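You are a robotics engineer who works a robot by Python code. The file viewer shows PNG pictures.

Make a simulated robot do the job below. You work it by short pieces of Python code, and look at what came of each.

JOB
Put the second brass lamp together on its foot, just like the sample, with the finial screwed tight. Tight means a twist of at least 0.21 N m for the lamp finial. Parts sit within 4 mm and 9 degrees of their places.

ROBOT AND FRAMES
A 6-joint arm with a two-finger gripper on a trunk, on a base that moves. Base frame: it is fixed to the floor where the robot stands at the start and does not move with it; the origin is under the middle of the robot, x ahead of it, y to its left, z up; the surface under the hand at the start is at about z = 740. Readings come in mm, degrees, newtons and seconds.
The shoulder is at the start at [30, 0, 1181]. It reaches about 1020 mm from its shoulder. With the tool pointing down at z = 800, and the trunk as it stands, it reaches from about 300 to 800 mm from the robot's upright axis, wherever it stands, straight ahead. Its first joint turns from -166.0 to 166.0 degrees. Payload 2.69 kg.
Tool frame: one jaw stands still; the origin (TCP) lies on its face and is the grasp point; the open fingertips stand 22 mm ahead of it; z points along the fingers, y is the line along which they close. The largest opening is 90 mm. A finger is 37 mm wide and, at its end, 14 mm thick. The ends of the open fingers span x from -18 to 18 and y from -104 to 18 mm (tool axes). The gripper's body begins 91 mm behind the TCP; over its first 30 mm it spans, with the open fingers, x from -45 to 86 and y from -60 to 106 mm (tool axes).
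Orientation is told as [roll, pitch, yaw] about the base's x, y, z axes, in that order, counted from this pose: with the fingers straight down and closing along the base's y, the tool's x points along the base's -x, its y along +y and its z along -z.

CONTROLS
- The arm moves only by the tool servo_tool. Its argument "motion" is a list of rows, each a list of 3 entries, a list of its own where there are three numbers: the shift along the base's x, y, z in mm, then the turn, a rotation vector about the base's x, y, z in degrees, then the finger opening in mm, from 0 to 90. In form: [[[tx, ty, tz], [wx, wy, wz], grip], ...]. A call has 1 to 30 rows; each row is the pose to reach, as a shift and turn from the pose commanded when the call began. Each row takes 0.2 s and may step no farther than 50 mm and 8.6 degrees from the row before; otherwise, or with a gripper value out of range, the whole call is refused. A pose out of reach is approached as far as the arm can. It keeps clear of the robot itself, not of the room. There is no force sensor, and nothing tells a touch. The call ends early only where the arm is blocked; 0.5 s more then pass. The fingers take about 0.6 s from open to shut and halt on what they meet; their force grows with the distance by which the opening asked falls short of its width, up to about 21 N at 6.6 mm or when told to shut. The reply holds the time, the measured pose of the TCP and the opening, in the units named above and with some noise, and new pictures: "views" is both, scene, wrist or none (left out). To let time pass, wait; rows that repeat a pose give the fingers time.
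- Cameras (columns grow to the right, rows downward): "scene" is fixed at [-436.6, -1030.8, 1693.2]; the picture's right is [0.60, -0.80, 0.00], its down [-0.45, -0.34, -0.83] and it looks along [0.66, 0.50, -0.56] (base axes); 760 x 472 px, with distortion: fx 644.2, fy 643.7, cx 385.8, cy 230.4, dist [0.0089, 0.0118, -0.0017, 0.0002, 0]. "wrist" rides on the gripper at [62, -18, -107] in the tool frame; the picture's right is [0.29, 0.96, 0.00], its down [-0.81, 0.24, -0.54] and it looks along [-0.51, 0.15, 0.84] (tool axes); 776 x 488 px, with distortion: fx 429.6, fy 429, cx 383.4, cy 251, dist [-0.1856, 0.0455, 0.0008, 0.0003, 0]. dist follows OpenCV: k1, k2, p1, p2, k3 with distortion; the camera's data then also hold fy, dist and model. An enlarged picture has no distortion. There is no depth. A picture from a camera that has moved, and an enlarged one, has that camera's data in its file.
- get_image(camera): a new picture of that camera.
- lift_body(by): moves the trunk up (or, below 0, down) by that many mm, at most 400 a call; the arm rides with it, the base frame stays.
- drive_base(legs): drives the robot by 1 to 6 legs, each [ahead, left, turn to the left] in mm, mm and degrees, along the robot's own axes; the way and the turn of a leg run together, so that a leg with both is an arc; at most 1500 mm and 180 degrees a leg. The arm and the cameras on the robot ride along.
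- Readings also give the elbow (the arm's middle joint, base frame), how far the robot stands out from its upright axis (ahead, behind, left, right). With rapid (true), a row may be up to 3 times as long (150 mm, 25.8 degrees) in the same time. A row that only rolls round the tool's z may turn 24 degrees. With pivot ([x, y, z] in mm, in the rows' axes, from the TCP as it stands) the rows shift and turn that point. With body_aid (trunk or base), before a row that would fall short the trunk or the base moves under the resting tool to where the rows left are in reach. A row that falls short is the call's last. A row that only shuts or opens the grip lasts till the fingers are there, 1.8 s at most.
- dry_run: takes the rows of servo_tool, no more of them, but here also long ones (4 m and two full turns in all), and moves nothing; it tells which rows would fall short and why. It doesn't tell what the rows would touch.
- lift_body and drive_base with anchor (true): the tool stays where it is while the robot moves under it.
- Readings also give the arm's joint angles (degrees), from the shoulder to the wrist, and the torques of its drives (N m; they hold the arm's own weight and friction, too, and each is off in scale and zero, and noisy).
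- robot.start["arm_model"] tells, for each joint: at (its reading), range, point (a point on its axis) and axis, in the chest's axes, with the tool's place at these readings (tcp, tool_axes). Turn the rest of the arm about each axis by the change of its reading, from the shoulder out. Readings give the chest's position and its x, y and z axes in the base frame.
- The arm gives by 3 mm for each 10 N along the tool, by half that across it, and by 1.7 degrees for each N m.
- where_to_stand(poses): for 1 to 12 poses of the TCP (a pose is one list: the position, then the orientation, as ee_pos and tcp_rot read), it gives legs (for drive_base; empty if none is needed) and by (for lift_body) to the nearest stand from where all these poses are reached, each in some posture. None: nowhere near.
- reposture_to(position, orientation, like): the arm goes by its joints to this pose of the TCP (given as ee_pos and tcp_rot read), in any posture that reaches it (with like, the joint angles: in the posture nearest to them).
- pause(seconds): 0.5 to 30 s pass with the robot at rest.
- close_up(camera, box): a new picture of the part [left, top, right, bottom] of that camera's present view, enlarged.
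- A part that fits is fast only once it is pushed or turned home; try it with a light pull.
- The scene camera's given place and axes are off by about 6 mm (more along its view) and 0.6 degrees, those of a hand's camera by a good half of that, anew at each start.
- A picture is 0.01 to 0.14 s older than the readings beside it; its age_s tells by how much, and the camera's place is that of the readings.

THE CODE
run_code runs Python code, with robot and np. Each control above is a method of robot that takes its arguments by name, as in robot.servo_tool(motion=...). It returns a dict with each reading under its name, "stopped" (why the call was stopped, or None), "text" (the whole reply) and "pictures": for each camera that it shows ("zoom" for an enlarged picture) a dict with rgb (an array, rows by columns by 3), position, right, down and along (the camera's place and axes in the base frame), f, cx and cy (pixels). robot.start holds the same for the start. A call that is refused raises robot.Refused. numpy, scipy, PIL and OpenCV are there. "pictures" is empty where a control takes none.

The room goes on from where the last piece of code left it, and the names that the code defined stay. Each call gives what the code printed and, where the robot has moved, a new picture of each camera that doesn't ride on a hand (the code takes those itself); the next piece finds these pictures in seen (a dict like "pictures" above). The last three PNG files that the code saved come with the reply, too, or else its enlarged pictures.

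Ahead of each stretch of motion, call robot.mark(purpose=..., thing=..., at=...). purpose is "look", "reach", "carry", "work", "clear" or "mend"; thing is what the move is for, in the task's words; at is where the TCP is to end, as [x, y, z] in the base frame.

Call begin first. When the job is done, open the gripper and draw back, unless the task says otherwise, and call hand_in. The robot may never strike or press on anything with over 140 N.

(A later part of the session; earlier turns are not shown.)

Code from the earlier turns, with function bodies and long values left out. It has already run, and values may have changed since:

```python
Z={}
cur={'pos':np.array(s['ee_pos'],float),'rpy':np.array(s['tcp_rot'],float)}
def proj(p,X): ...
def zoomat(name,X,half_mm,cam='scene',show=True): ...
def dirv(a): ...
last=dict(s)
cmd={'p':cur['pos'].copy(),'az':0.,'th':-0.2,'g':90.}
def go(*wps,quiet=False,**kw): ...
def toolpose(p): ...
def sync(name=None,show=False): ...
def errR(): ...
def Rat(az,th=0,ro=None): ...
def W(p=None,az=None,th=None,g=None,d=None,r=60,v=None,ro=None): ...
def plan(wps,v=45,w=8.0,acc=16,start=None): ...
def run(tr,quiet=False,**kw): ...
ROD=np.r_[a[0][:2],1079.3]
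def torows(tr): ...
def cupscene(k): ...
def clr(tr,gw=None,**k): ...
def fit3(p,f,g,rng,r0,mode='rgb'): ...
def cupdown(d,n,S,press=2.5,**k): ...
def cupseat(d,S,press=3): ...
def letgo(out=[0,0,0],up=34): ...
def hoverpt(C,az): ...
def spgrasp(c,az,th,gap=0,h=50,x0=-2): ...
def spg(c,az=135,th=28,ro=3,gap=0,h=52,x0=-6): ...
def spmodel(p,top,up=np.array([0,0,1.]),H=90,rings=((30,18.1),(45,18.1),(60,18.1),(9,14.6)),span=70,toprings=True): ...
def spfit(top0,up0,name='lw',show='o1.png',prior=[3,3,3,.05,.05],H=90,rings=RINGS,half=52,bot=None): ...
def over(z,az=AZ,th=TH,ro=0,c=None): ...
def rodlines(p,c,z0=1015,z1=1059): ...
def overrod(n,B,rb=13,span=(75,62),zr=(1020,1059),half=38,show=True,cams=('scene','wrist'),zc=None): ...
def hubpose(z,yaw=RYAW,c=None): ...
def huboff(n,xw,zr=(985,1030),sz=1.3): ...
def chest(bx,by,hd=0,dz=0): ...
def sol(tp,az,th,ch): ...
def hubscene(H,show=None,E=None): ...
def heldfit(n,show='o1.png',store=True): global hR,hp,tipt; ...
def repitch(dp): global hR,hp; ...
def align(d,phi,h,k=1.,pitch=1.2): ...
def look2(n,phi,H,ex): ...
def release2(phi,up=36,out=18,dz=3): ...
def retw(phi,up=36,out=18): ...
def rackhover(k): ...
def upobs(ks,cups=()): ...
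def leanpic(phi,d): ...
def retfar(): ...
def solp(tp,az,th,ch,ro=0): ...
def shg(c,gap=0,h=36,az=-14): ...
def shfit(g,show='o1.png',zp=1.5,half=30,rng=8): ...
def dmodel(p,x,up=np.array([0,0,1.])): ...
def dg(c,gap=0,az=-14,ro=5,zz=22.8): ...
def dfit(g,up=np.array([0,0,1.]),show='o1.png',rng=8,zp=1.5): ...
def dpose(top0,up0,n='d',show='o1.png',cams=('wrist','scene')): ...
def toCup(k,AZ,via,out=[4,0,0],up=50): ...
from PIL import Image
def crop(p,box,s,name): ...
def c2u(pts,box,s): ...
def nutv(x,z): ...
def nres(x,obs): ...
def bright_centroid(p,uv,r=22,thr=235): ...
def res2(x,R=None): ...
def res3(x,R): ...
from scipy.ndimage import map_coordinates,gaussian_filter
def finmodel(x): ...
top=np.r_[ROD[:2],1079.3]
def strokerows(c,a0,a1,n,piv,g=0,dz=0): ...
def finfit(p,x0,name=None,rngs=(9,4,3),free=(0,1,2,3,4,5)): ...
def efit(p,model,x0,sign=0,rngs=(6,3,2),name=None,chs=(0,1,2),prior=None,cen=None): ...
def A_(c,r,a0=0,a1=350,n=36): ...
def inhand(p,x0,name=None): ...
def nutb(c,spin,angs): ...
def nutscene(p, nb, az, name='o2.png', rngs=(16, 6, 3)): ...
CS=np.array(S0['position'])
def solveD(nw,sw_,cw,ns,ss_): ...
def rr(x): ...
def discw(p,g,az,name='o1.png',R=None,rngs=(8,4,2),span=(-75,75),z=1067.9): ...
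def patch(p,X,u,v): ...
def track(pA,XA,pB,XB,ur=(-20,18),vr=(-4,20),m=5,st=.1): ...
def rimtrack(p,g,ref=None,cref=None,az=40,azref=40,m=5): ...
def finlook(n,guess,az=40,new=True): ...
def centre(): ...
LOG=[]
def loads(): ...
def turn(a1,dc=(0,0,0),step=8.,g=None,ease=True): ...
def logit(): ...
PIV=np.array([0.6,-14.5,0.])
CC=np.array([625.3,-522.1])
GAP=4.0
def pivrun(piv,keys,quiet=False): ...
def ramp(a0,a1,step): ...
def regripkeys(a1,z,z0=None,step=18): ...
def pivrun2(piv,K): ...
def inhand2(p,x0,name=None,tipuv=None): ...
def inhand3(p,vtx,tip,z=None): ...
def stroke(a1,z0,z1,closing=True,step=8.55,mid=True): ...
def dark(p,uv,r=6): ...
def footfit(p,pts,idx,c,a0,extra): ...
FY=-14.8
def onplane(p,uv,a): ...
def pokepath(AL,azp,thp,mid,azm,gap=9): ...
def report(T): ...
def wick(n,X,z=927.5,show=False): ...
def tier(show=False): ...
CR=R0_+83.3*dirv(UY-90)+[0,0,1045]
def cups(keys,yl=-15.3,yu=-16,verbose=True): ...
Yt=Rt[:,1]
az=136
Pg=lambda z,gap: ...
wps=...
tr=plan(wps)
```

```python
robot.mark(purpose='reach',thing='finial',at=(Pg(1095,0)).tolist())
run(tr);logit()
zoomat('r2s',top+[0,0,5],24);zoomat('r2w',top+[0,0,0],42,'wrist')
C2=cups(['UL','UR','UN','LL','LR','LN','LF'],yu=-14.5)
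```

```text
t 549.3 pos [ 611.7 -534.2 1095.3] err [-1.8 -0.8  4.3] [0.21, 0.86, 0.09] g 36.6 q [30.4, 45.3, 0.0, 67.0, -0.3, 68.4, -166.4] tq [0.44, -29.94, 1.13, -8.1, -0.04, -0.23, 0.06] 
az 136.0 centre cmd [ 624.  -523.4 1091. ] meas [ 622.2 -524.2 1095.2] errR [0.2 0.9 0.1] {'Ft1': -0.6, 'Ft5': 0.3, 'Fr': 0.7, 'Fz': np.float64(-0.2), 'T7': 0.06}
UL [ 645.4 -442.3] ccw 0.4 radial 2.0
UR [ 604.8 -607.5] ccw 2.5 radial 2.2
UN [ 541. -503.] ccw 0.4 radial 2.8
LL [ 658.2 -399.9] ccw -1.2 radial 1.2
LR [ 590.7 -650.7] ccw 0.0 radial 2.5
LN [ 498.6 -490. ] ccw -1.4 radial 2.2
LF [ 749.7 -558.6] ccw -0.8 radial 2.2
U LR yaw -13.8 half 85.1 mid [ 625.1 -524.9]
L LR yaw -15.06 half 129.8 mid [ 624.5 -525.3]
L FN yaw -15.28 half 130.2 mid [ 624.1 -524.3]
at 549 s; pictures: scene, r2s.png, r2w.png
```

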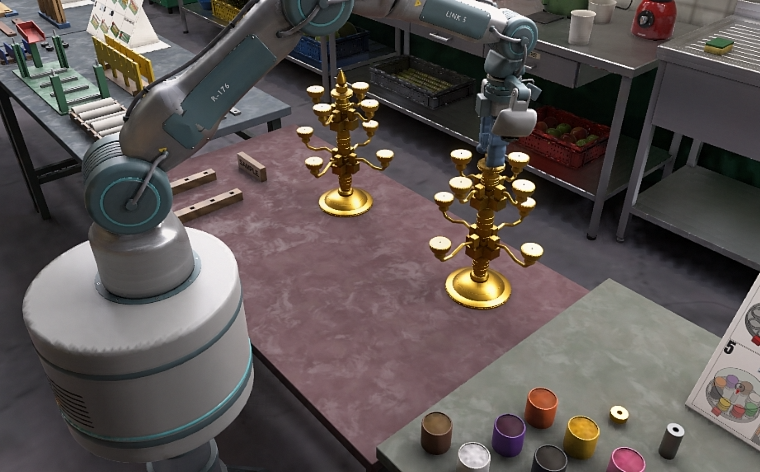

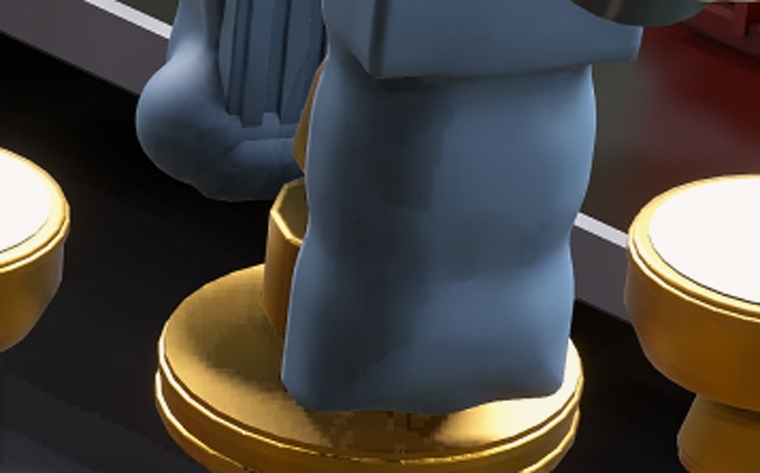

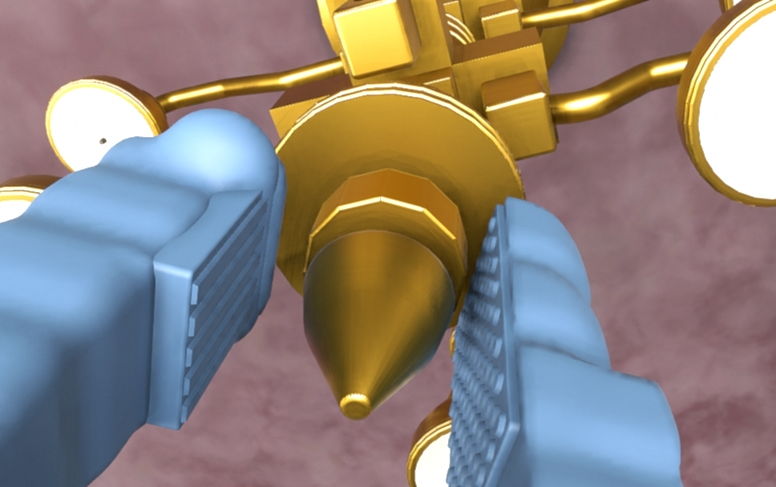

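```python
print(inhand3(Z['r2w'],(389,169),(355,406)))
robot.mark(purpose='work',thing='finial',at=(np.r_[CC,1094]-Rat(-194,0,0)@PIV).tolist())
stroke(-194,1090.4,1089.4)
zoomat('t5s',top+[0,0,5],24);zoomat('t5w',top+[0,0,0],42,'wrist')
```

```text
(array([  1.1, -18.1,   9.1]), array([ 1.1,  0.2, -0.8, -0.1]))
t 554.3 pos [ 631.3 -512.9 1094.2] err [-0.6 -3.7  4.3] [0.14, -0.64, 0.11] g 28.5 q [28.1, 45.1, 0.0, 67.2, 0.4, 66.8, -3.5] tq [-1.13, -31.11, 0.97, -7.62, 0.49, 0.91, 0.18] 
az -24.8 centre cmd [ 625.3 -522.1 1089.9] meas [ 624.7 -525.8 1094.1] errR [ 0.1 -0.6  0.1] {'Ft1': 1.6, 'Ft5': 2.6, 'Fr': -3.8, 'Fz': np.float64(-1.9), 'T7': 0.18}
t 558.8 pos [ 619.2 -536.7 1093.9] err [-2.  -0.7  4.5] [-0.17, 0.72, 0.16] g 28.5 q [30.2, 46.6, 0.0, 64.7, -0.6, 69.2, 163.8] tq [-1.15, -30.85, 0.92, -9.05, 0.5, -1.23, 0.2] 
az -194.0 centre cmd [ 625.3 -522.1 1089.4] meas [ 623.3 -522.8 1093.8] errR [-0.2  0.7  0.2] {'Ft1': 1.7, 'Ft5': 2.6, 'Fr': 4.7, 'Fz': np.float64(-1.5), 'T7': 0.2}
at 559 s; pictures: scene, t5s.png, t5w.png
```

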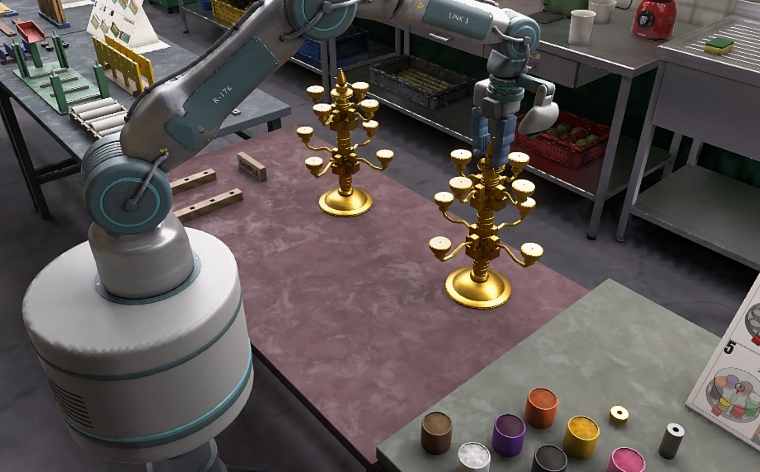

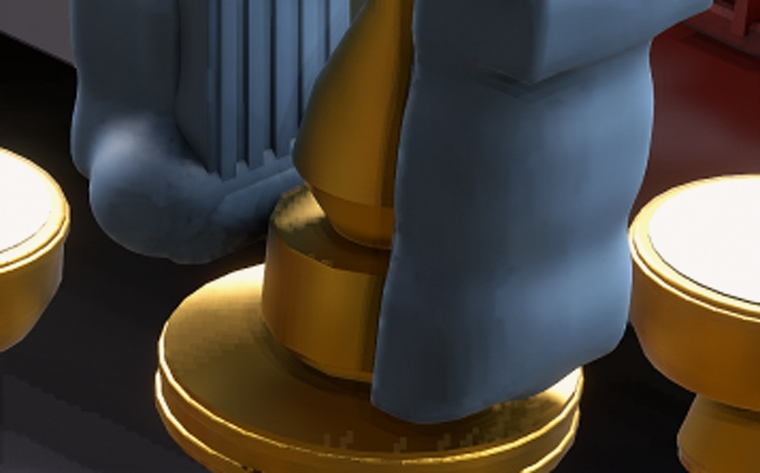

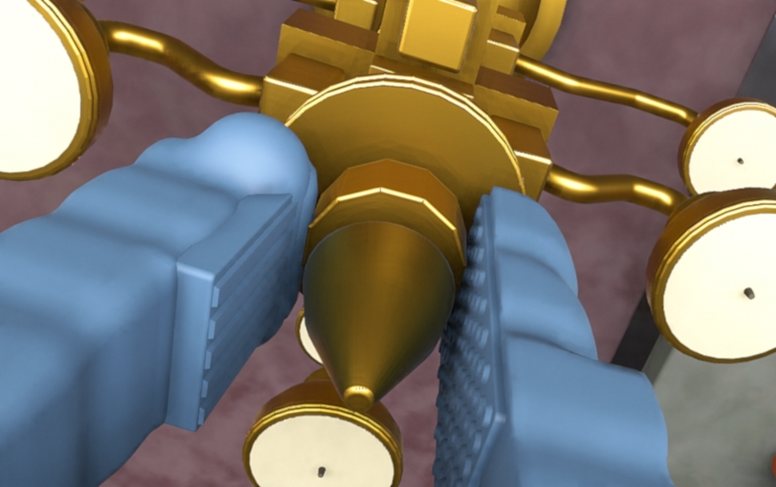

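```python
X3=np.r_[ROD[:2],1074.3]
for k in ('t4s','t5s'):
    X,sc=track(Z['t3s'],X3,Z[k],X3,ur=(-16,-5),vr=(4,24),m=4,st=.05);d_=X-X3;print(k,sc,d_[2]/np.cos(np.radians(27.3))**2)
zoomat('samp',[733.3,-44.1,1084],24)
def sideview(p,X,name):
    I,_,_=patch(p,np.array(X,float),np.arange(-32,32,.08),np.arange(30,-22,-.08));return np.clip(I,0,255).astype(np.uint8)
Image.fromarray(np.hstack([sideview(Z['t5s'],np.r_[ROD[:2],1067.9],'a'),sideview(Z['samp'],[733.3,-44.1,1067.9],'b')])).save('c1.png')
```

```text
t4s 0.59 -1.0645013152304041
t5s 0.52 -2.1290026304608083
at 559 s; pictures: samp.png, c1.png
```

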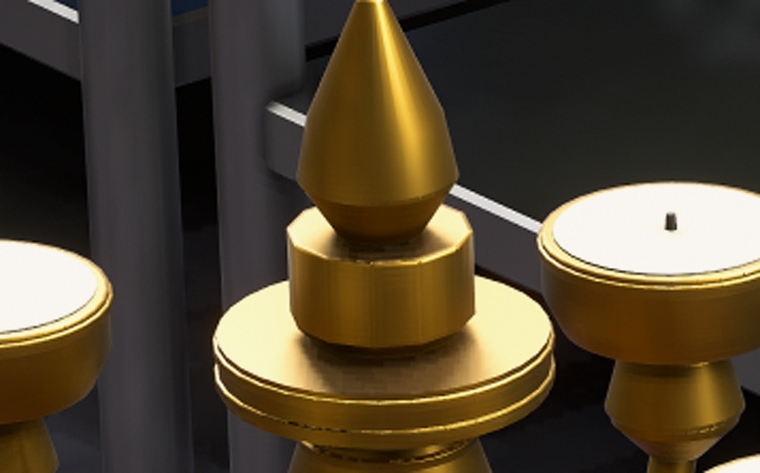

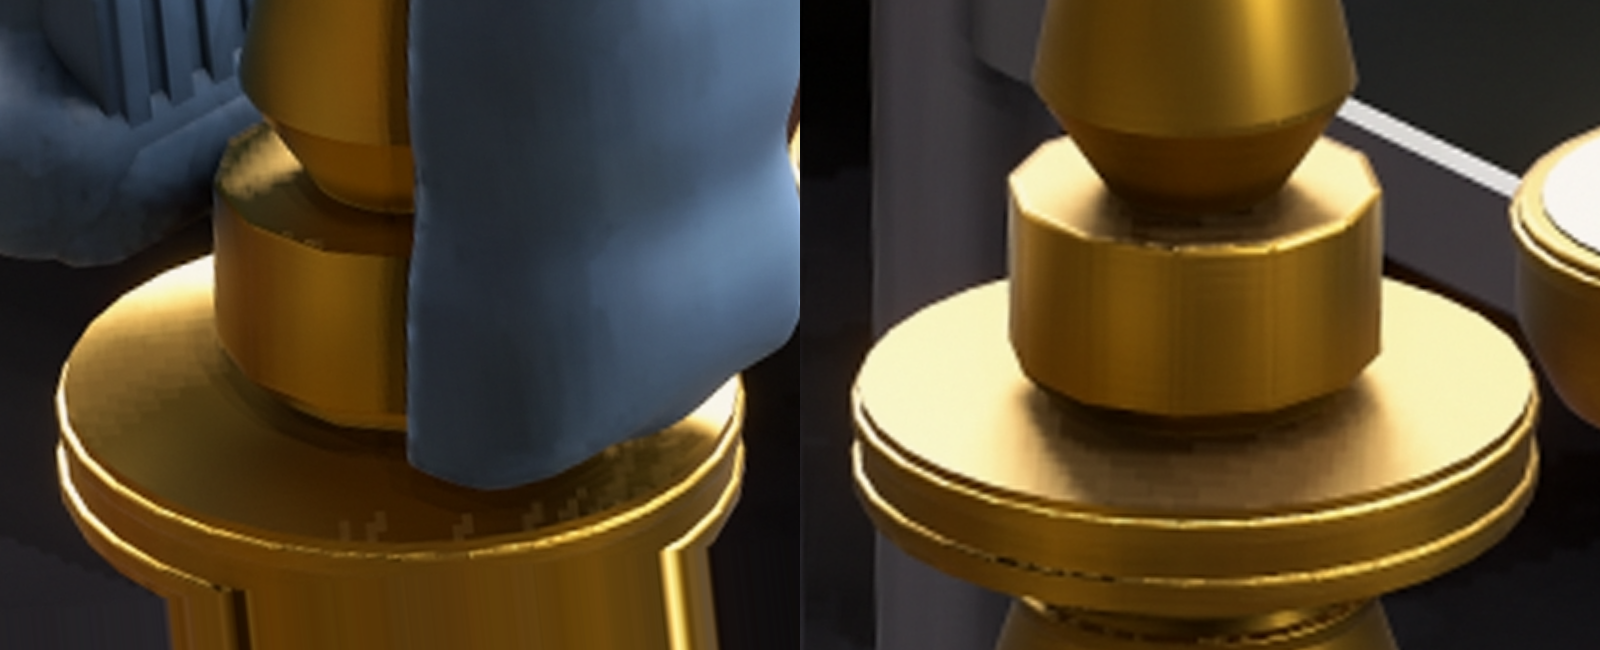

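```python
P2,K=regripkeys(136,1089.6,None,step=8.55);print(len(K),[round(k[1]) for k in K])
i=int(np.argmin([abs(k[1]-24) for k in K]))+1;print(i)
robot.mark(purpose='reach',thing='finial',at=(Pg(1093.5,0)).tolist())
pivrun(P2,K[:i]);zoomat('g1',top+[0,0,14],32,show=False)
pivrun(P2,K[i:]);logit();zoomat('r3w',top+[0,0,0],42,'wrist')
zoomat('samp',[733.3,-44.1,1093],32,show=False)
def sideview(p,X):
    I,_,_=patch(p,np.array(X,float),np.arange(-32,32,.08),np.arange(56,-20,-.08));return np.clip(I,0,255).astype(np.uint8)
SV=[sideview(Z['g1'],np.r_[ROD[:2],1067.9]),sideview(Z['samp'],[733.3,-44.1,1067.9])]
Image.fromarray(np.hstack(SV)).save('c1.png')
```

```text
44 [-194, -194, -191, -185, -177, -168, -160, -151, -143, -134, -126, -118, -109, -101, -92, -84, -75, -67, -59, -50, -42, -33, -25, -16, -8, 1, 9, 17, 26, 34, 43, 51, 60, 68, 76, 85, 93, 102, 110, 119, 127, 133, 136, 136]
29
t 565.6 pos [ 618.  -507.6 1093.7] err [ 0.2 -2.4  4.1] [0.48, -0.05, -0.04] g 39.6 q [28.4, 43.6, 0.0, 70.3, 0.7, 66.1, -54.5] tq [-0.74, -28.26, 1.45, -8.31, -0.1, -0.01, 0.12] 
t 569.0 pos [ 614.3 -533.3 1096.1] err [ 0.2 -0.5  6.5] [-0.08, 0.47, -0.04] g 34.6 q [30.2, 45.1, 0.0, 67.2, -0.3, 67.8, -166.1] tq [-1.71, -29.64, 1.11, -7.76, 0.29, -0.14, 0.13] 
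az 136 centre cmd [ 624.6 -522.8 1089.6] meas [ 624.8 -523.3 1096. ] errR [-0.1  0.5 -0. ] {'Ft1': 2.5, 'Ft5': 1.7, 'Fr': 0.4, 'Fz': np.float64(0.2), 'T7': 0.13}
at 569 s; pictures: scene, r3w.png, c1.png
```

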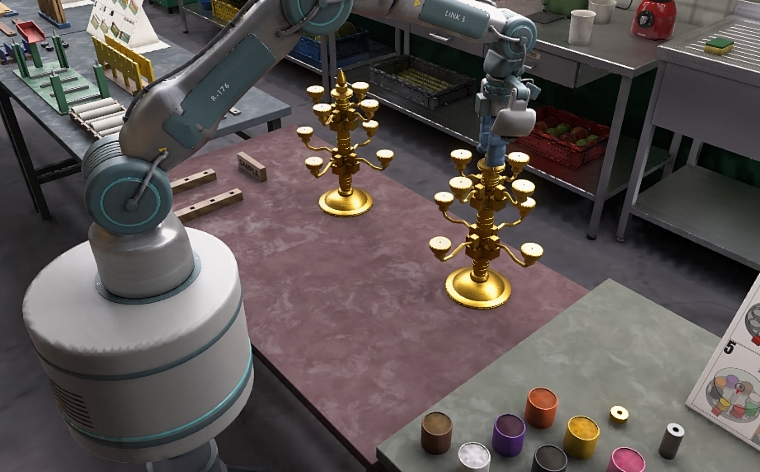

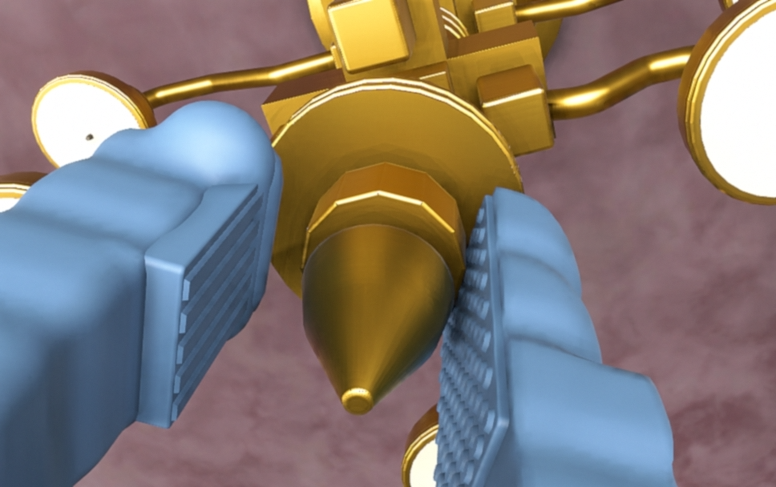

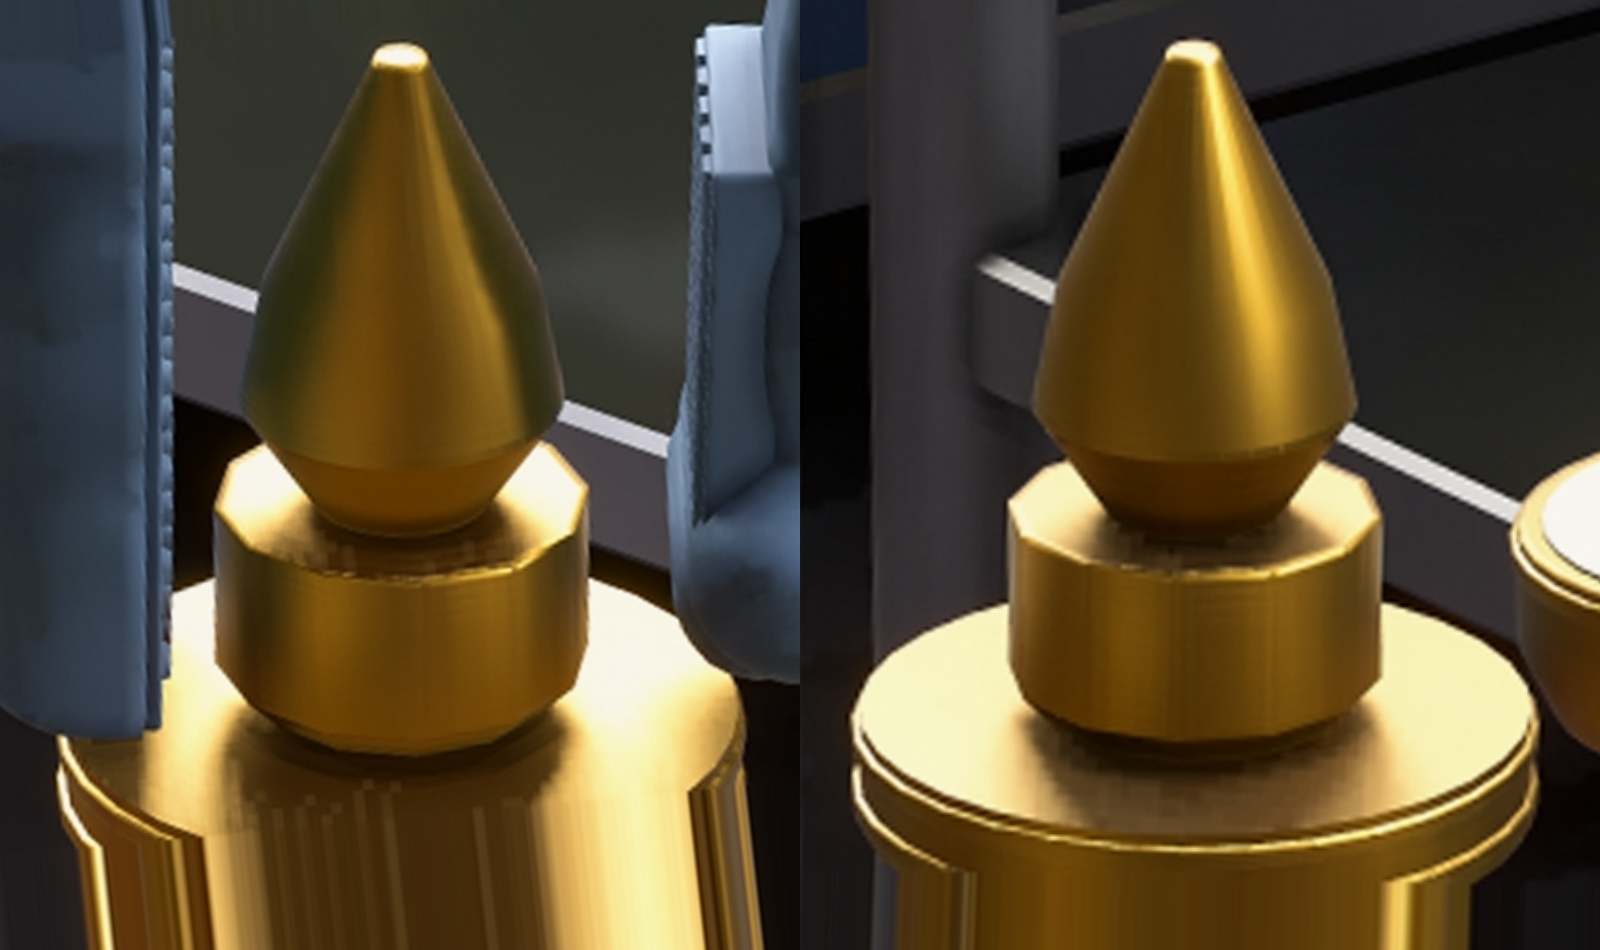

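```python
def hfit(pf,pd,ax,lab):
    va=np.degrees(np.arctan2(CS[1]-ax[1],CS[0]-ax[0]));lat=dirv(va+90)
    # bright rim lines of the disc, near side
    def ridge(p,R,z0,angs,zr=2.2):
        im=gaussian_filter(p['rgb'].astype(float)[...,:2].sum(2),.7);out=[]
        for a in angs:
            zs=np.arange(z0-zr,z0+zr,.02);P=np.r_[ax[:2],0]+R*dirv(va+a)+np.outer(zs,[0,0,1]);q=proj(p,P);v=map_coordinates(im,[q[:,1],q[:,0]],order=1)
            v=gaussian_filter(v,4)-gaussian_filter(v,30);out.append(zs[np.argmax(v)])
        return np.array(out)
    zz=ridge(pd,27.3,1065.8,np.linspace(-45,45,19));print(lab,'rim',np.round(np.median(zz),2),np.round(zz,1))
    zn=ridge(pf,14.7,1084.5,np.linspace(-50,50,21),2.5);print(lab,'nut',np.round(np.median(zn),2),np.round(zn,1))
    # tip: top outline
    im=gaussian_filter(pf['rgb'].astype(float)[...,0],.7);zs=np.arange(1118,1130,.02);zt=[]
    for l in (-.8,-.4,0,.4,.8):
        P=np.r_[ax[:2],0]-1.8*dirv(va)+l*lat+np.outer(zs,[0,0,1]);q=proj(pf,P);v=map_coordinates(im,[q[:,1],q[:,0]],order=1);zt.append(zs[np.argmin(np.gradient(gaussian_filter(v,4)))])
    print(lab,'tip',np.round(np.median(zt),2),'nut-rim',np.median(zn)-np.median(zz),'tip-rim',np.median(zt)-np.median(zz))
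hfit(Z['g1'],Z['t5s'],ROD,'mine');hfit(Z['samp'],Z['samp'],np.array([733.3,-44.1]),'sample')
print(inhand3(Z['r3w'],(385,162),(357,402)))
```

```text
mine rim 1066.26 [1066.3 1066.3 1066.3 1066.3 1066.3 1066.3 1066.3 1066.2 1064.2 1064.6 1064.7 1064.8 1066.3 1066.3 1066.2 1066.3 1066.2 1066.2 1066.2]
mine nut 1086.12 [1087.  1087.  1086.9 1087.  1085.8 1085.8 1085.9 1086.  1086.1 1086.2 1086.1 1085.9 1086.4 1086.2 1086.2 1086.1 1086.1 1085.9 1085.9 1086.2 1087. ]
mine tip 1125.3 nut-rim 19.859999999998763 tip-rim 59.03999999999587
sample rim 1066.38 [1068.  1066.2 1067.8 1067.8 1066.3 1066.3 1066.4 1066.3 1066.4 1066.4 1066.4 1066.4 1066.4 1066.3 1066.4 1066.4 1066.4 1066.4 1066.5]
sample nut 1084.6 [1084.8 1084.8 1084.6 1084.7 1084.6 1084.7 1084.9 1084.4 1084.1 1084.5 1084.5 1084.5 1084.5 1084.4 1084.3 1084.4 1084.5 1084.6 1084.7 1084.7 1084.6]
sample tip 1123.46 nut-rim 18.220000000000255 tip-rim 57.07999999999765
(array([  0.6, -16. ,  10.4]), array([ 2.3,  0.3, -1.7, -0.2]))
at 569 s; pictures: none, as the robot has not moved
```

```python
def stroke2(stops,z0,z1,closing=True,c0=None,step=8.55):
    a0=cmd['az'];c0=centre()[:2] if c0 is None else c0;aE=stops[-1];first=closing
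    for a1 in stops:
        K=[(np.r_[c0,z0],a0,31),(np.r_[c0,z0],a0,0)] if first else [];first=False
        for a in ramp(cmd['az'],a1,step):
            t=min(1,(a0-a)/90) if closing else 1;K.append((np.r_[c0*(1-t)+CC*t,z0+(z1-z0)*(a-a0)/(aE-a0)],a,0))
        pivrun(PIV,K);logit();L=LOG[-1]['L']
        assert abs(L['T7'])<.36 and np.hypot(L['Ft5'],L['Fr'])<9 and abs(L['Fz'])<15
robot.mark(purpose='work',thing='finial',at=(np.r_[CC,1092]-Rat(-194,0,0)@PIV).tolist())
stroke2([-78,-194],1087.9,1087.6)
zoomat('t6s',top+[0,0,5],24);zoomat('t6w',top+[0,0,0],42,'wrist')
X,sc=track(Z['t5s'],X3,Z['t6s'],X3,ur=(-16,-5),vr=(2,22),m=4,st=.05);print(sc,(X-X3)[2]/np.cos(np.radians(27.7))**2)
```

```text
t 575.5 pos [ 638.7 -522.1 1094.1] err [-1.  -2.4  6.4] [-0.19, -0.51, 0.01] g 28.5 q [28.4, 47.2, 0.0, 63.5, 0.0, 68.6, 49.5] tq [-1.72, -27.39, 0.76, -7.27, 0.58, 0.08, 0.13] 
az -78.0 centre cmd [ 625.3 -522.1 1087.7] meas [ 624.4 -524.5 1093.9] errR [-0.2 -0.5  0. ] {'Ft1': 2.5, 'Ft5': 3.0, 'Fr': -0.5, 'Fz': np.float64(3.5), 'T7': 0.13}
t 578.9 pos [ 620.2 -538.7 1094.3] err [-1.  -2.6  6.7] [-0.4, 0.3, 0.02] g 28.5 q [30.2, 46.3, 0.0, 65.2, -0.5, 68.4, 164.0] tq [-2.48, -27.02, 1.03, -8.2, 0.62, -0.62, 0.22] 
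az -194.0 centre cmd [ 625.3 -522.1 1087.6] meas [ 624.3 -524.7 1094.1] errR [-0.4  0.3  0. ] {'Ft1': 3.6, 'Ft5': 3.1, 'Fr': 2.3, 'Fz': np.float64(4.1), 'T7': 0.22}
0.52 -1.0722668571927476
at 579 s; pictures: scene, t6s.png, t6w.png
```

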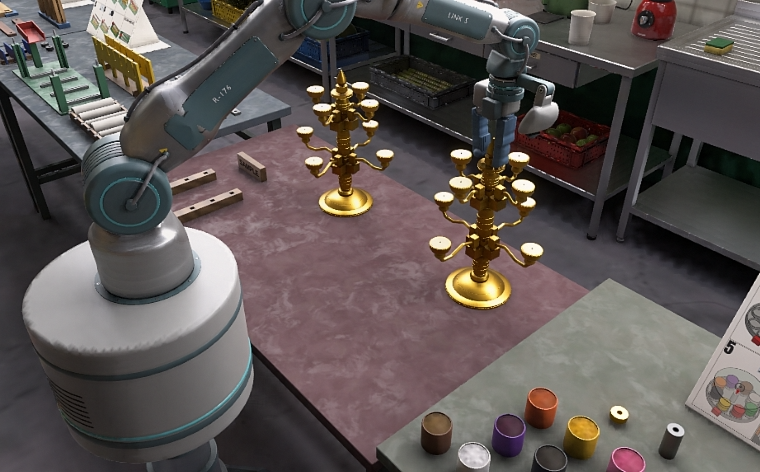

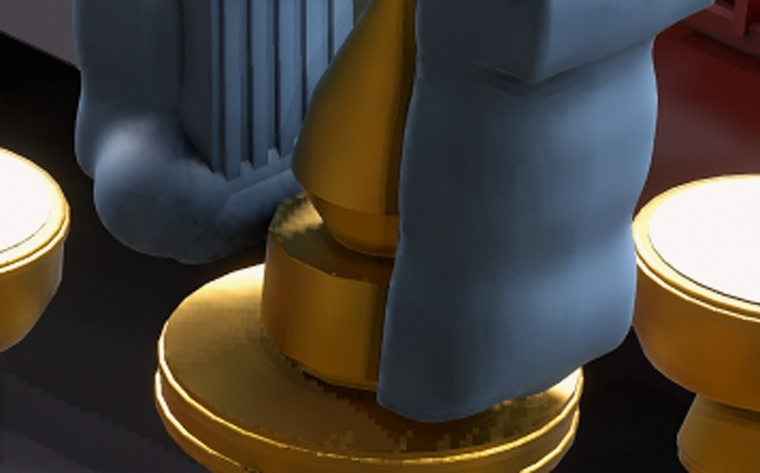

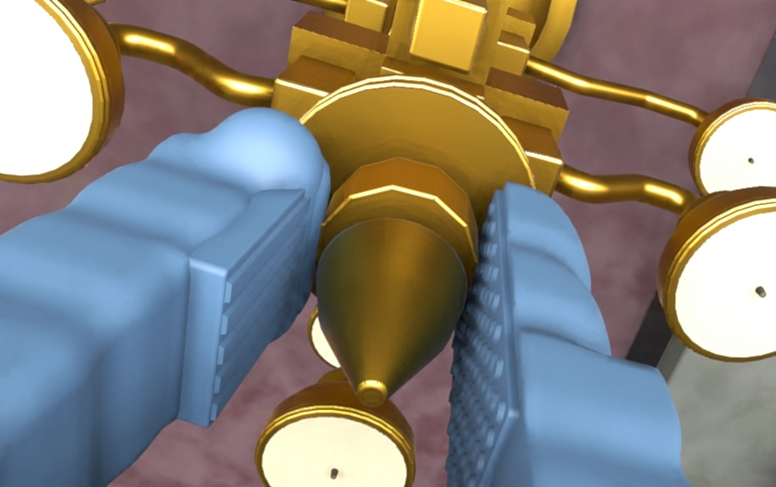

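```python
CC=np.array([625.0,-522.5])
P2,K=regripkeys(136,1087.6,None,step=8.55)
K[-1]=(K[-1][0]+[0,0,-1.2]-Rat(136,0,0)@np.array([0,-.5,0]),136,35.)
i=int(np.argmin([abs(k[1]-24) for k in K]))+1
robot.mark(purpose='reach',thing='finial',at=(Pg(1092,0)).tolist())
pivrun(P2,K[:i]);zoomat('g2',top+[0,0,13],38)
pivrun(P2,K[i:]);logit();zoomat('r4w',top+[0,0,0],42,'wrist');zoomat('r4s',top+[0,0,5],24)
hfit(Z['g2'],Z['t6s'],ROD,'mine')
```

```text
t 585.5 pos [ 616.8 -506.8 1092.1] err [-0.7 -1.2  4.5] [0.64, -0.16, 0.15] g 39.7 q [28.4, 43.4, 0.0, 71.0, 0.7, 65.5, -54.7] tq [-1.03, -28.87, 0.85, -8.02, 0.01, -0.16, 0.15] 
t 588.9 pos [ 613.7 -534.9 1091.2] err [ 0.2 -1.3  4.8] [0.16, 0.44, -0.08] g 34.4 q [30.4, 45.4, 0.0, 67.3, -0.1, 67.6, -166.3] tq [0.19, -29.85, 1.05, -8.22, -0.04, -0.24, 0.11] 
az 136 centre cmd [ 624.  -523.6 1086.4] meas [ 624.2 -524.9 1091.2] errR [ 0.2  0.4 -0.1] {'Ft1': -0.3, 'Ft5': 0.3, 'Fr': 0.8, 'Fz': np.float64(-0.1), 'T7': 0.11}
mine rim 1066.3 [1066.2 1066.3 1066.3 1066.3 1066.3 1066.3 1066.3 1066.3 1066.3 1064.6 1064.7 1064.8 1066.2 1066.4 1066.3 1066.3 1066.2 1066.2 1066.2]
mine nut 1084.94 [1085.4 1087.  1085.6 1085.6 1086.2 1084.5 1084.7 1084.8 1085.4 1084.9 1084.8 1084.7 1084.8 1084.9 1085.  1085.  1084.9 1084.7 1084.8 1085.5 1085.6]
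mine tip 1124.14 nut-rim 18.639999999999873 tip-rim 57.83999999999696
at 589 s; pictures: scene, g2.png, r4w.png, r4s.png
```

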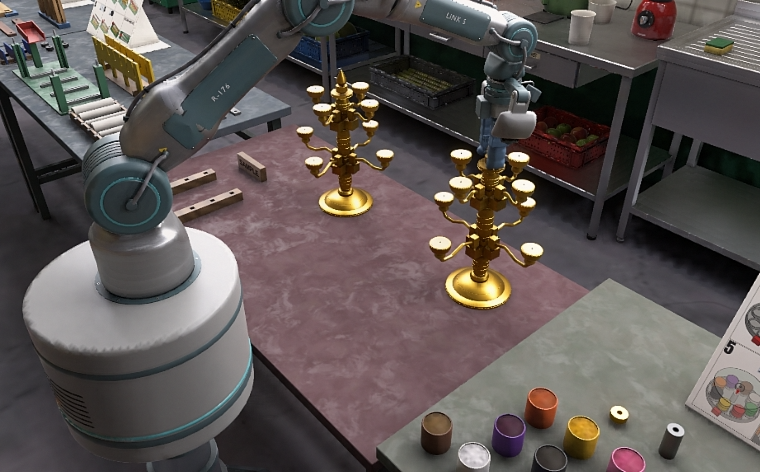

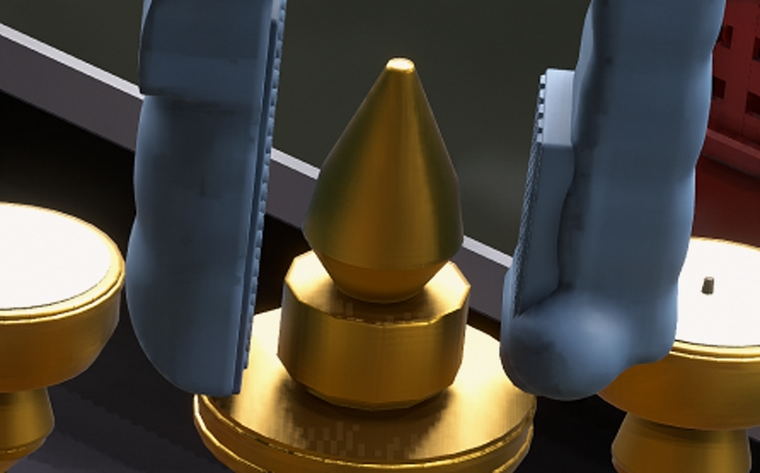

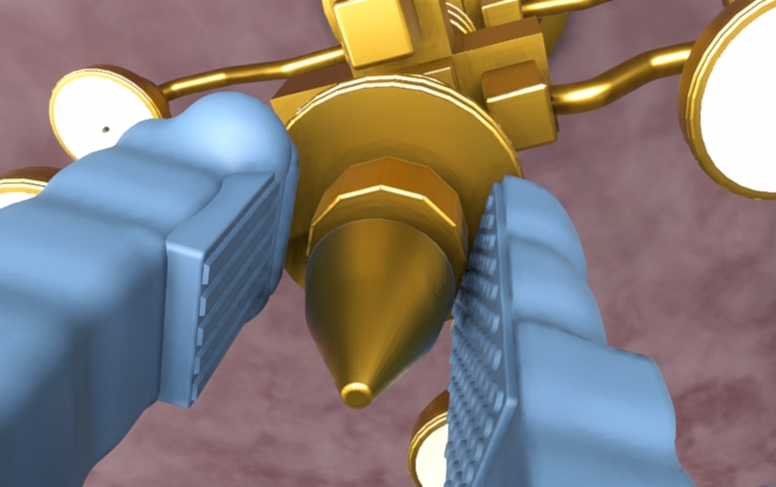

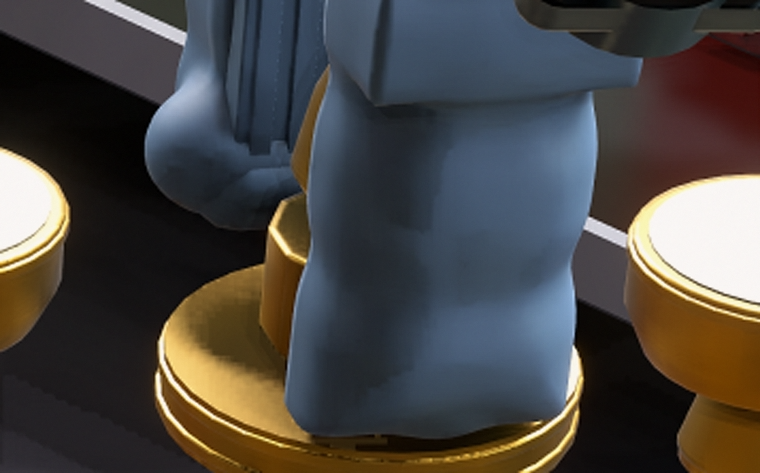

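```python
print(inhand3(Z['r4w'],(388,156),(356,395)))
r=robot.get_image(camera='wrist');print([k for k in r.keys()])
def spin(n):
    zoomat(n,cur['pos']+Rat(cmd['az'],0,0)@np.array([1.5,-16,14]),24,'wrist',show=False);p=Z[n];Pp,Rr=toolpose(p)
    m=lambda y:[Pp+l@Rr.T for l in finmodel([y[0],y[1],7.,0,0,y[2]])[5:8]]
    best=None
    for s0_ in (-12,-6,0,6,12):
        for x0 in (1,2.5):
            y,rs=efit(p,m,[x0,-16,s0_],0,rngs=(9,4,2))
            if best is None or rs<best[1]: best=(y,rs)
    efit(p,m,best[0],0,rngs=(2,),name='o1.png');return best
def status(n):
    logit();print('   spin',spin(n));cups(['LL','LN','UN'],yu=-14.5)
robot.mark(purpose='work',thing='finial',at=(np.r_[CC,1091]-Rat(-60,0,0)@PIV).tolist())
ZF=1086.6
K=[(np.r_[CC,ZF],136,31),(np.r_[CC,ZF],136,0)]+[(np.r_[CC,ZF],a,0) for a in ramp(136,66,8.5)]
pivrun(PIV,K);status('s1')
```

```text
(array([  0.1, -17.6,   7.5]), array([ 1.9,  0.3, -1.4, -0.2]))
['stopped', 'text', 'taken', 'pictures']
t 592.2 pos [ 612.3 -517.  1091.8] err [ 0.3 -1.   5.2] [0.49, 0.03, -0.12] g 28.2 q [29.5, 43.7, 0.0, 70.5, 0.6, 65.9, -95.5] tq [1.72, -28.11, 0.97, -7.08, -0.45, 0.46, -0.01] 
az 66.0 centre cmd [ 625.  -522.5 1086.6] meas [ 625.3 -523.5 1091.8] errR [ 0.5  0.  -0.1] {'Ft1': -2.5, 'Ft5': -1.5, 'Fr': -2.0, 'Fz': np.float64(2.5), 'T7': -0.01}
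   spin (array([  0.7, -16. ,  -1.1]), 0.02)
LL [ 658.2 -399.9] ccw -1.2 radial 1.3
LN [ 498.5 -490. ] ccw -1.4 radial 2.2
UN [ 540.9 -503. ] ccw 0.4 radial 2.8
at 592 s; pictures: scene, o1.png
```

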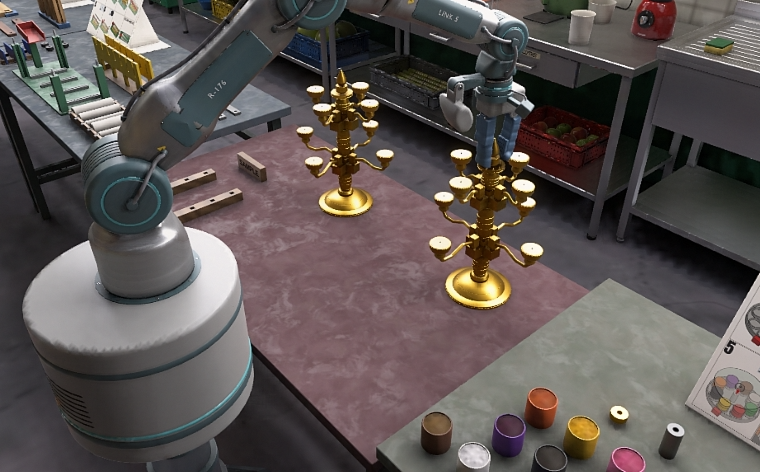

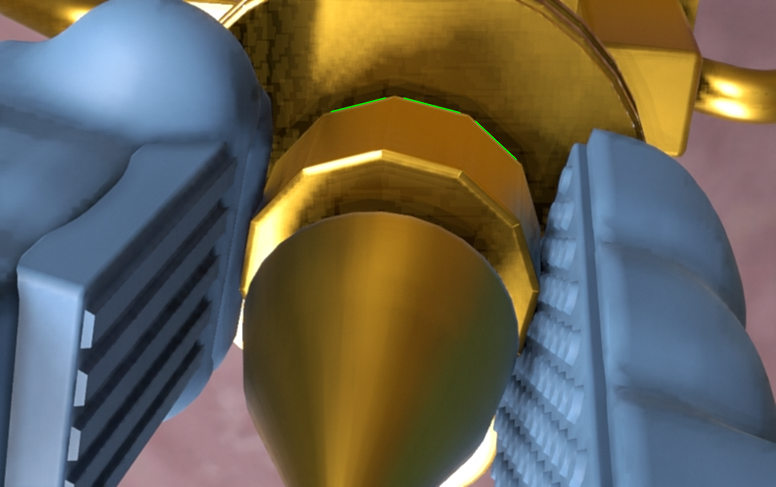

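```python
B0=cups(['LL','LN','UN'],yu=-14.5,verbose=False)
def stepto(a1,dc=(0,0)):
    global CC
    c0=centre()[:2];CC=CC+np.array(dc);a0=cmd['az'];n=int(np.ceil(abs(a1-a0)/8.5))
    pivrun(PIV,[(np.r_[c0+(CC-c0)*t,ZF],a0+(a1-a0)*t,0) for t in np.linspace(0,1,n+1)[1:]],quiet=True);logit()
    sp,rs=spin('sp');B=cups(['LL','LN','UN'],yu=-14.5,verbose=False)
    mv={k:round((B[k]-B0[k])@dirv(FY+90*'FLNR'.index(k[1])+90),1) for k in B}
    gk=[k for k in last if 'open' in k or 'grip' in k];g=last[gk[0]]
    print('   spin',sp,rs,'ccw moves',mv,'g',g)
    return abs(LOG[-1]['L']['T7'])>.31 or abs(sp[2]+.5)>2.2 or max(abs(v) for v in mv.values())>.7 or g>28.9
for j,a in enumerate((32,-2,-36,-70,-104)):
    if stepto(a,(.2,.3) if j==0 else (0,0)): break
zoomat('t7s',top+[0,0,5],24)
```

```text
az 32.0 centre cmd [ 625.2 -522.2 1086.6] meas [ 624.6 -525.3 1091.6] errR [ 0.5 -0.2  0. ] {'Ft1': -1.5, 'Ft5': -0.4, 'Fr': -1.6, 'Fz': np.float64(2.8), 'T7': 0.07}
   spin [  0.7 -16.   -1. ] 0.12 ccw moves {'LL': np.float64(-0.0), 'LN': np.float64(0.0), 'UN': np.float64(0.0)} g 28.2
az -2.0 centre cmd [ 625.2 -522.2 1086.6] meas [ 622.9 -523.9 1091.4] errR [ 0.3 -0.2  0.1] {'Ft1': 3.0, 'Ft5': 2.3, 'Fr': 2.6, 'Fz': np.float64(-0.1), 'T7': 0.03}
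   spin [  0.7 -16.   -0.9] 0.02 ccw moves {'LL': np.float64(-0.0), 'LN': np.float64(-0.0), 'UN': np.float64(-0.0)} g 28.2
az -36.0 centre cmd [ 625.2 -522.2 1086.6] meas [ 623.6 -524.8 1090.9] errR [ 0.1 -0.1  0. ] {'Ft1': 4.3, 'Ft5': 3.0, 'Fr': 1.7, 'Fz': np.float64(-0.6), 'T7': 0.01}
   spin [  0.6 -16.1  -0.7] 0.35 ccw moves {'LL': np.float64(-0.0), 'LN': np.float64(-0.0), 'UN': np.float64(-0.0)} g 28.2
az -70.0 centre cmd [ 625.2 -522.2 1086.6] meas [ 624.2 -523.3 1091.3] errR [-0.1 -0.2 -0.2] {'Ft1': 2.6, 'Ft5': 1.4, 'Fr': -0.8, 'Fz': np.float64(1.5), 'T7': 0.28}
   spin [  0.7 -16.   -0.9] 0.15 ccw moves {'LL': np.float64(0.0), 'LN': np.float64(-0.0), 'UN': np.float64(-0.0)} g 28.2
az -104.0 centre cmd [ 625.2 -522.2 1086.6] meas [ 624.3 -522.9 1090.6] errR [-0.4 -0.6  0.4] {'Ft1': -1.3, 'Ft5': -0.2, 'Fr': -1.4, 'Fz': np.float64(-3.5), 'T7': 0.38}
   spin [  0.5 -16.3  -6.2] 0.05 ccw moves {'LL': np.float64(0.0), 'LN': np.float64(0.0), 'UN': np.float64(0.0)} g 28.8
at 598 s; pictures: scene, o1.png, t7s.png
```

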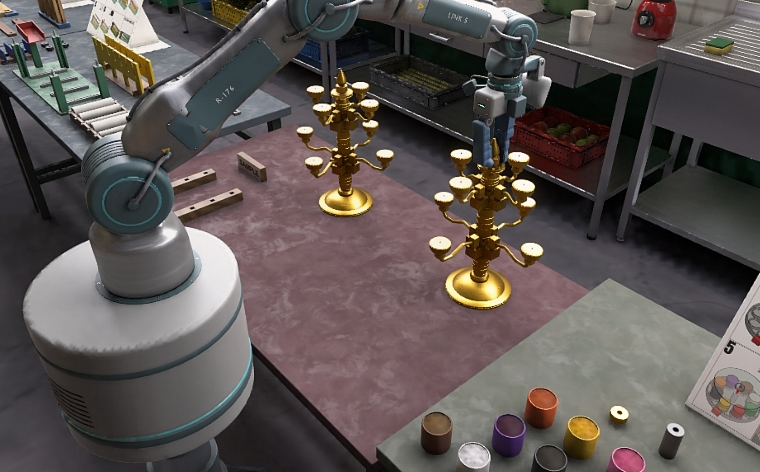

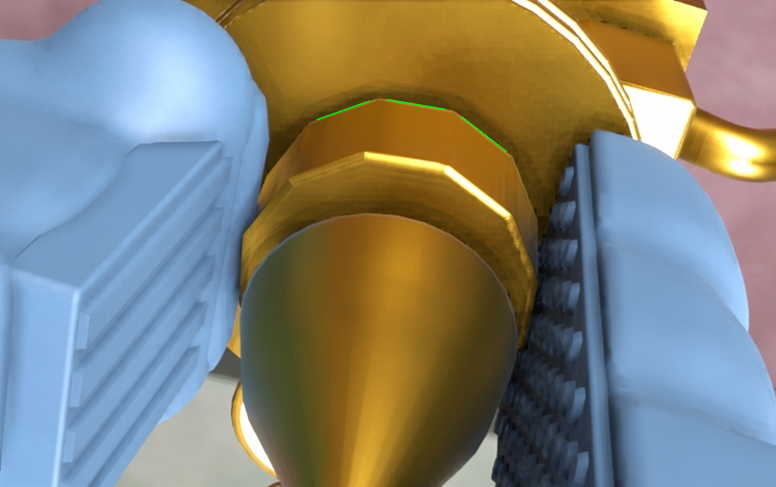

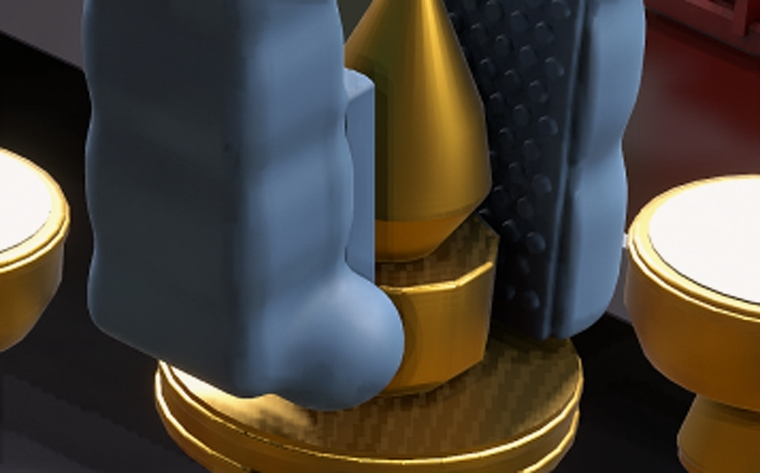

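```python
def avgT(n=10):
    T=[];Y=[]
    for i in range(n):
        r=robot.pause(seconds=.5);T.append(r['joint torques'][6]);Y.append(r['tcp_rot'][2])
    print('T7',np.round(T,2),'mean',np.round(np.mean(T),3),'sd',np.round(np.std(T),3),'yaw',np.round(np.mean(Y),2));return np.mean(T)
print([k for k in last.keys()])
TA=avgT(8);print(spin('sp2'))
print([(round(e['az']),e['L']['T7']) for e in LOG])
```

```text
['stopped', 'text', 'time_s', 'ee_pos', 'tcp_rot', 'gripper_width', 'joint angles', 'joint torques', 'elbow', "joints allow a turn about the tool's z of", 'trunk travel left (down, up)', 'robot x, y, heading', 'stands out', 'chest position', 'chest axes', 'pictures']
T7 [0.3 0.3 0.3 0.3 0.2 0.1 0.2 0.2] mean 0.25 sd 0.055 yaw -103.7
(array([  0.5, -16.3,  23.9]), 0.11)
Traceback (most recent call last):
  File "code332", line 8, in <module>
    print([(round(e['az']),e['L']['T7']) for e in LOG])
                  ~^^^^^^
KeyError: 'az'
at 602 s; pictures: scene, o1.png
```

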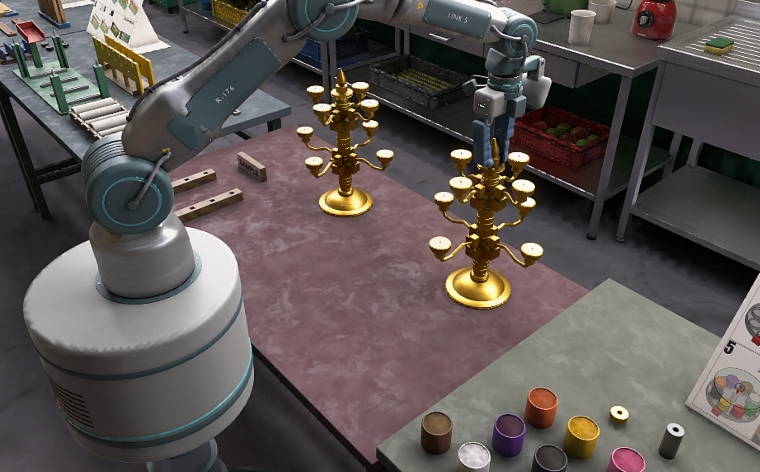

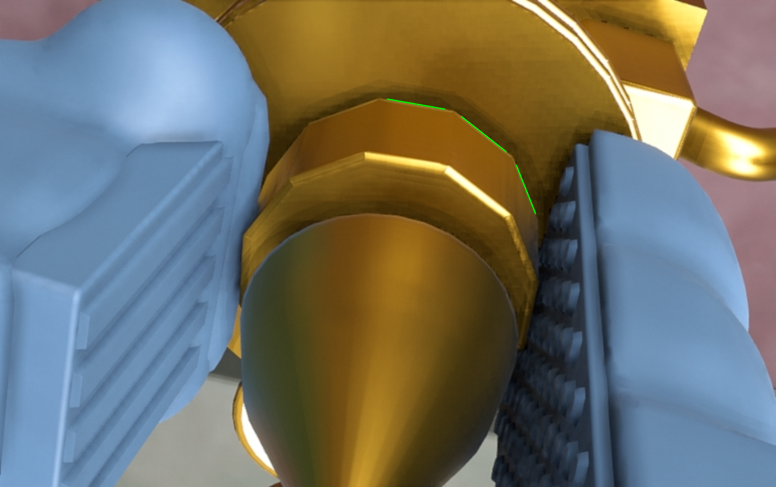

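```python
NUT=[]
def step2(da,dc=(0,0)):
    global CC
    c0=centre()[:2];CC=CC+np.array(dc);a0=cmd['az'];n=int(np.ceil(abs(da)/8.5))
    pivrun(PIV,[(np.r_[c0+(CC-c0)*t,ZF],a0+da*t,0) for t in np.linspace(0,1,n+1)[1:]],quiet=True);L=loads();g=last['gripper_width'];yw=last['tcp_rot'][2];sync()
    sp,rs=spin('sp');s=(sp[2]+15)%30-15;B=cups(['LN','UN'],yu=-14.5,verbose=False)
    mv=[round(float((B[k]-B0[k])@dirv(FY+90*'FLNR'.index(k[1])+90)),1) for k in B]
    nut=(cmd['az']+errR()[2]-s)%30
    print(f"az {cmd['az']:.1f} lag {errR()[2]:.2f} T7 {L['T7']} g {g} spin {s:.1f} xy {sp[:2]} nut mod30 {nut:.1f} lamp {mv}",{k:float(v) for k,v in L.items() if k!='T7'});NUT.append((cmd['az'],s,nut,L['T7'],g));return mv
print('now nut mod30',(-104+.3+6.2)%30)
for j in range(4):
    mv=step2(-8)
    if max(np.abs(mv))>1: break
```

```text
now nut mod30 22.5
az -112.0 lag 0.08 T7 0.32 g 29.4 spin -13.6 xy [  1.4 -17. ] nut mod30 21.6 lamp [-0.0, 0.0] {'Ft1': -3.5, 'Ft5': -4.0, 'Fr': -0.9, 'Fz': -2.8}
az -120.0 lag 0.32 T7 0.2 g 29.4 spin 8.3 xy [  2.3 -15.5] nut mod30 22.0 lamp [-0.0, 0.0] {'Ft1': -1.8, 'Ft5': -1.3, 'Fr': -2.4, 'Fz': -2.5}
az -128.0 lag 0.15 T7 0.32 g 28.4 spin -0.2 xy [  1.2 -16.1] nut mod30 22.3 lamp [-0.0, -0.0] {'Ft1': -3.4, 'Ft5': -2.6, 'Fr': 1.0, 'Fz': -1.3}
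az -136.0 lag 0.14 T7 0.44 g 29.3 spin -6.7 xy [  1.3 -16.3] nut mod30 20.8 lamp [-0.0, -0.0] {'Ft1': 1.2, 'Ft5': 0.3, 'Fr': 1.9, 'Fz': -0.7}
at 605 s; pictures: scene, o1.png
```

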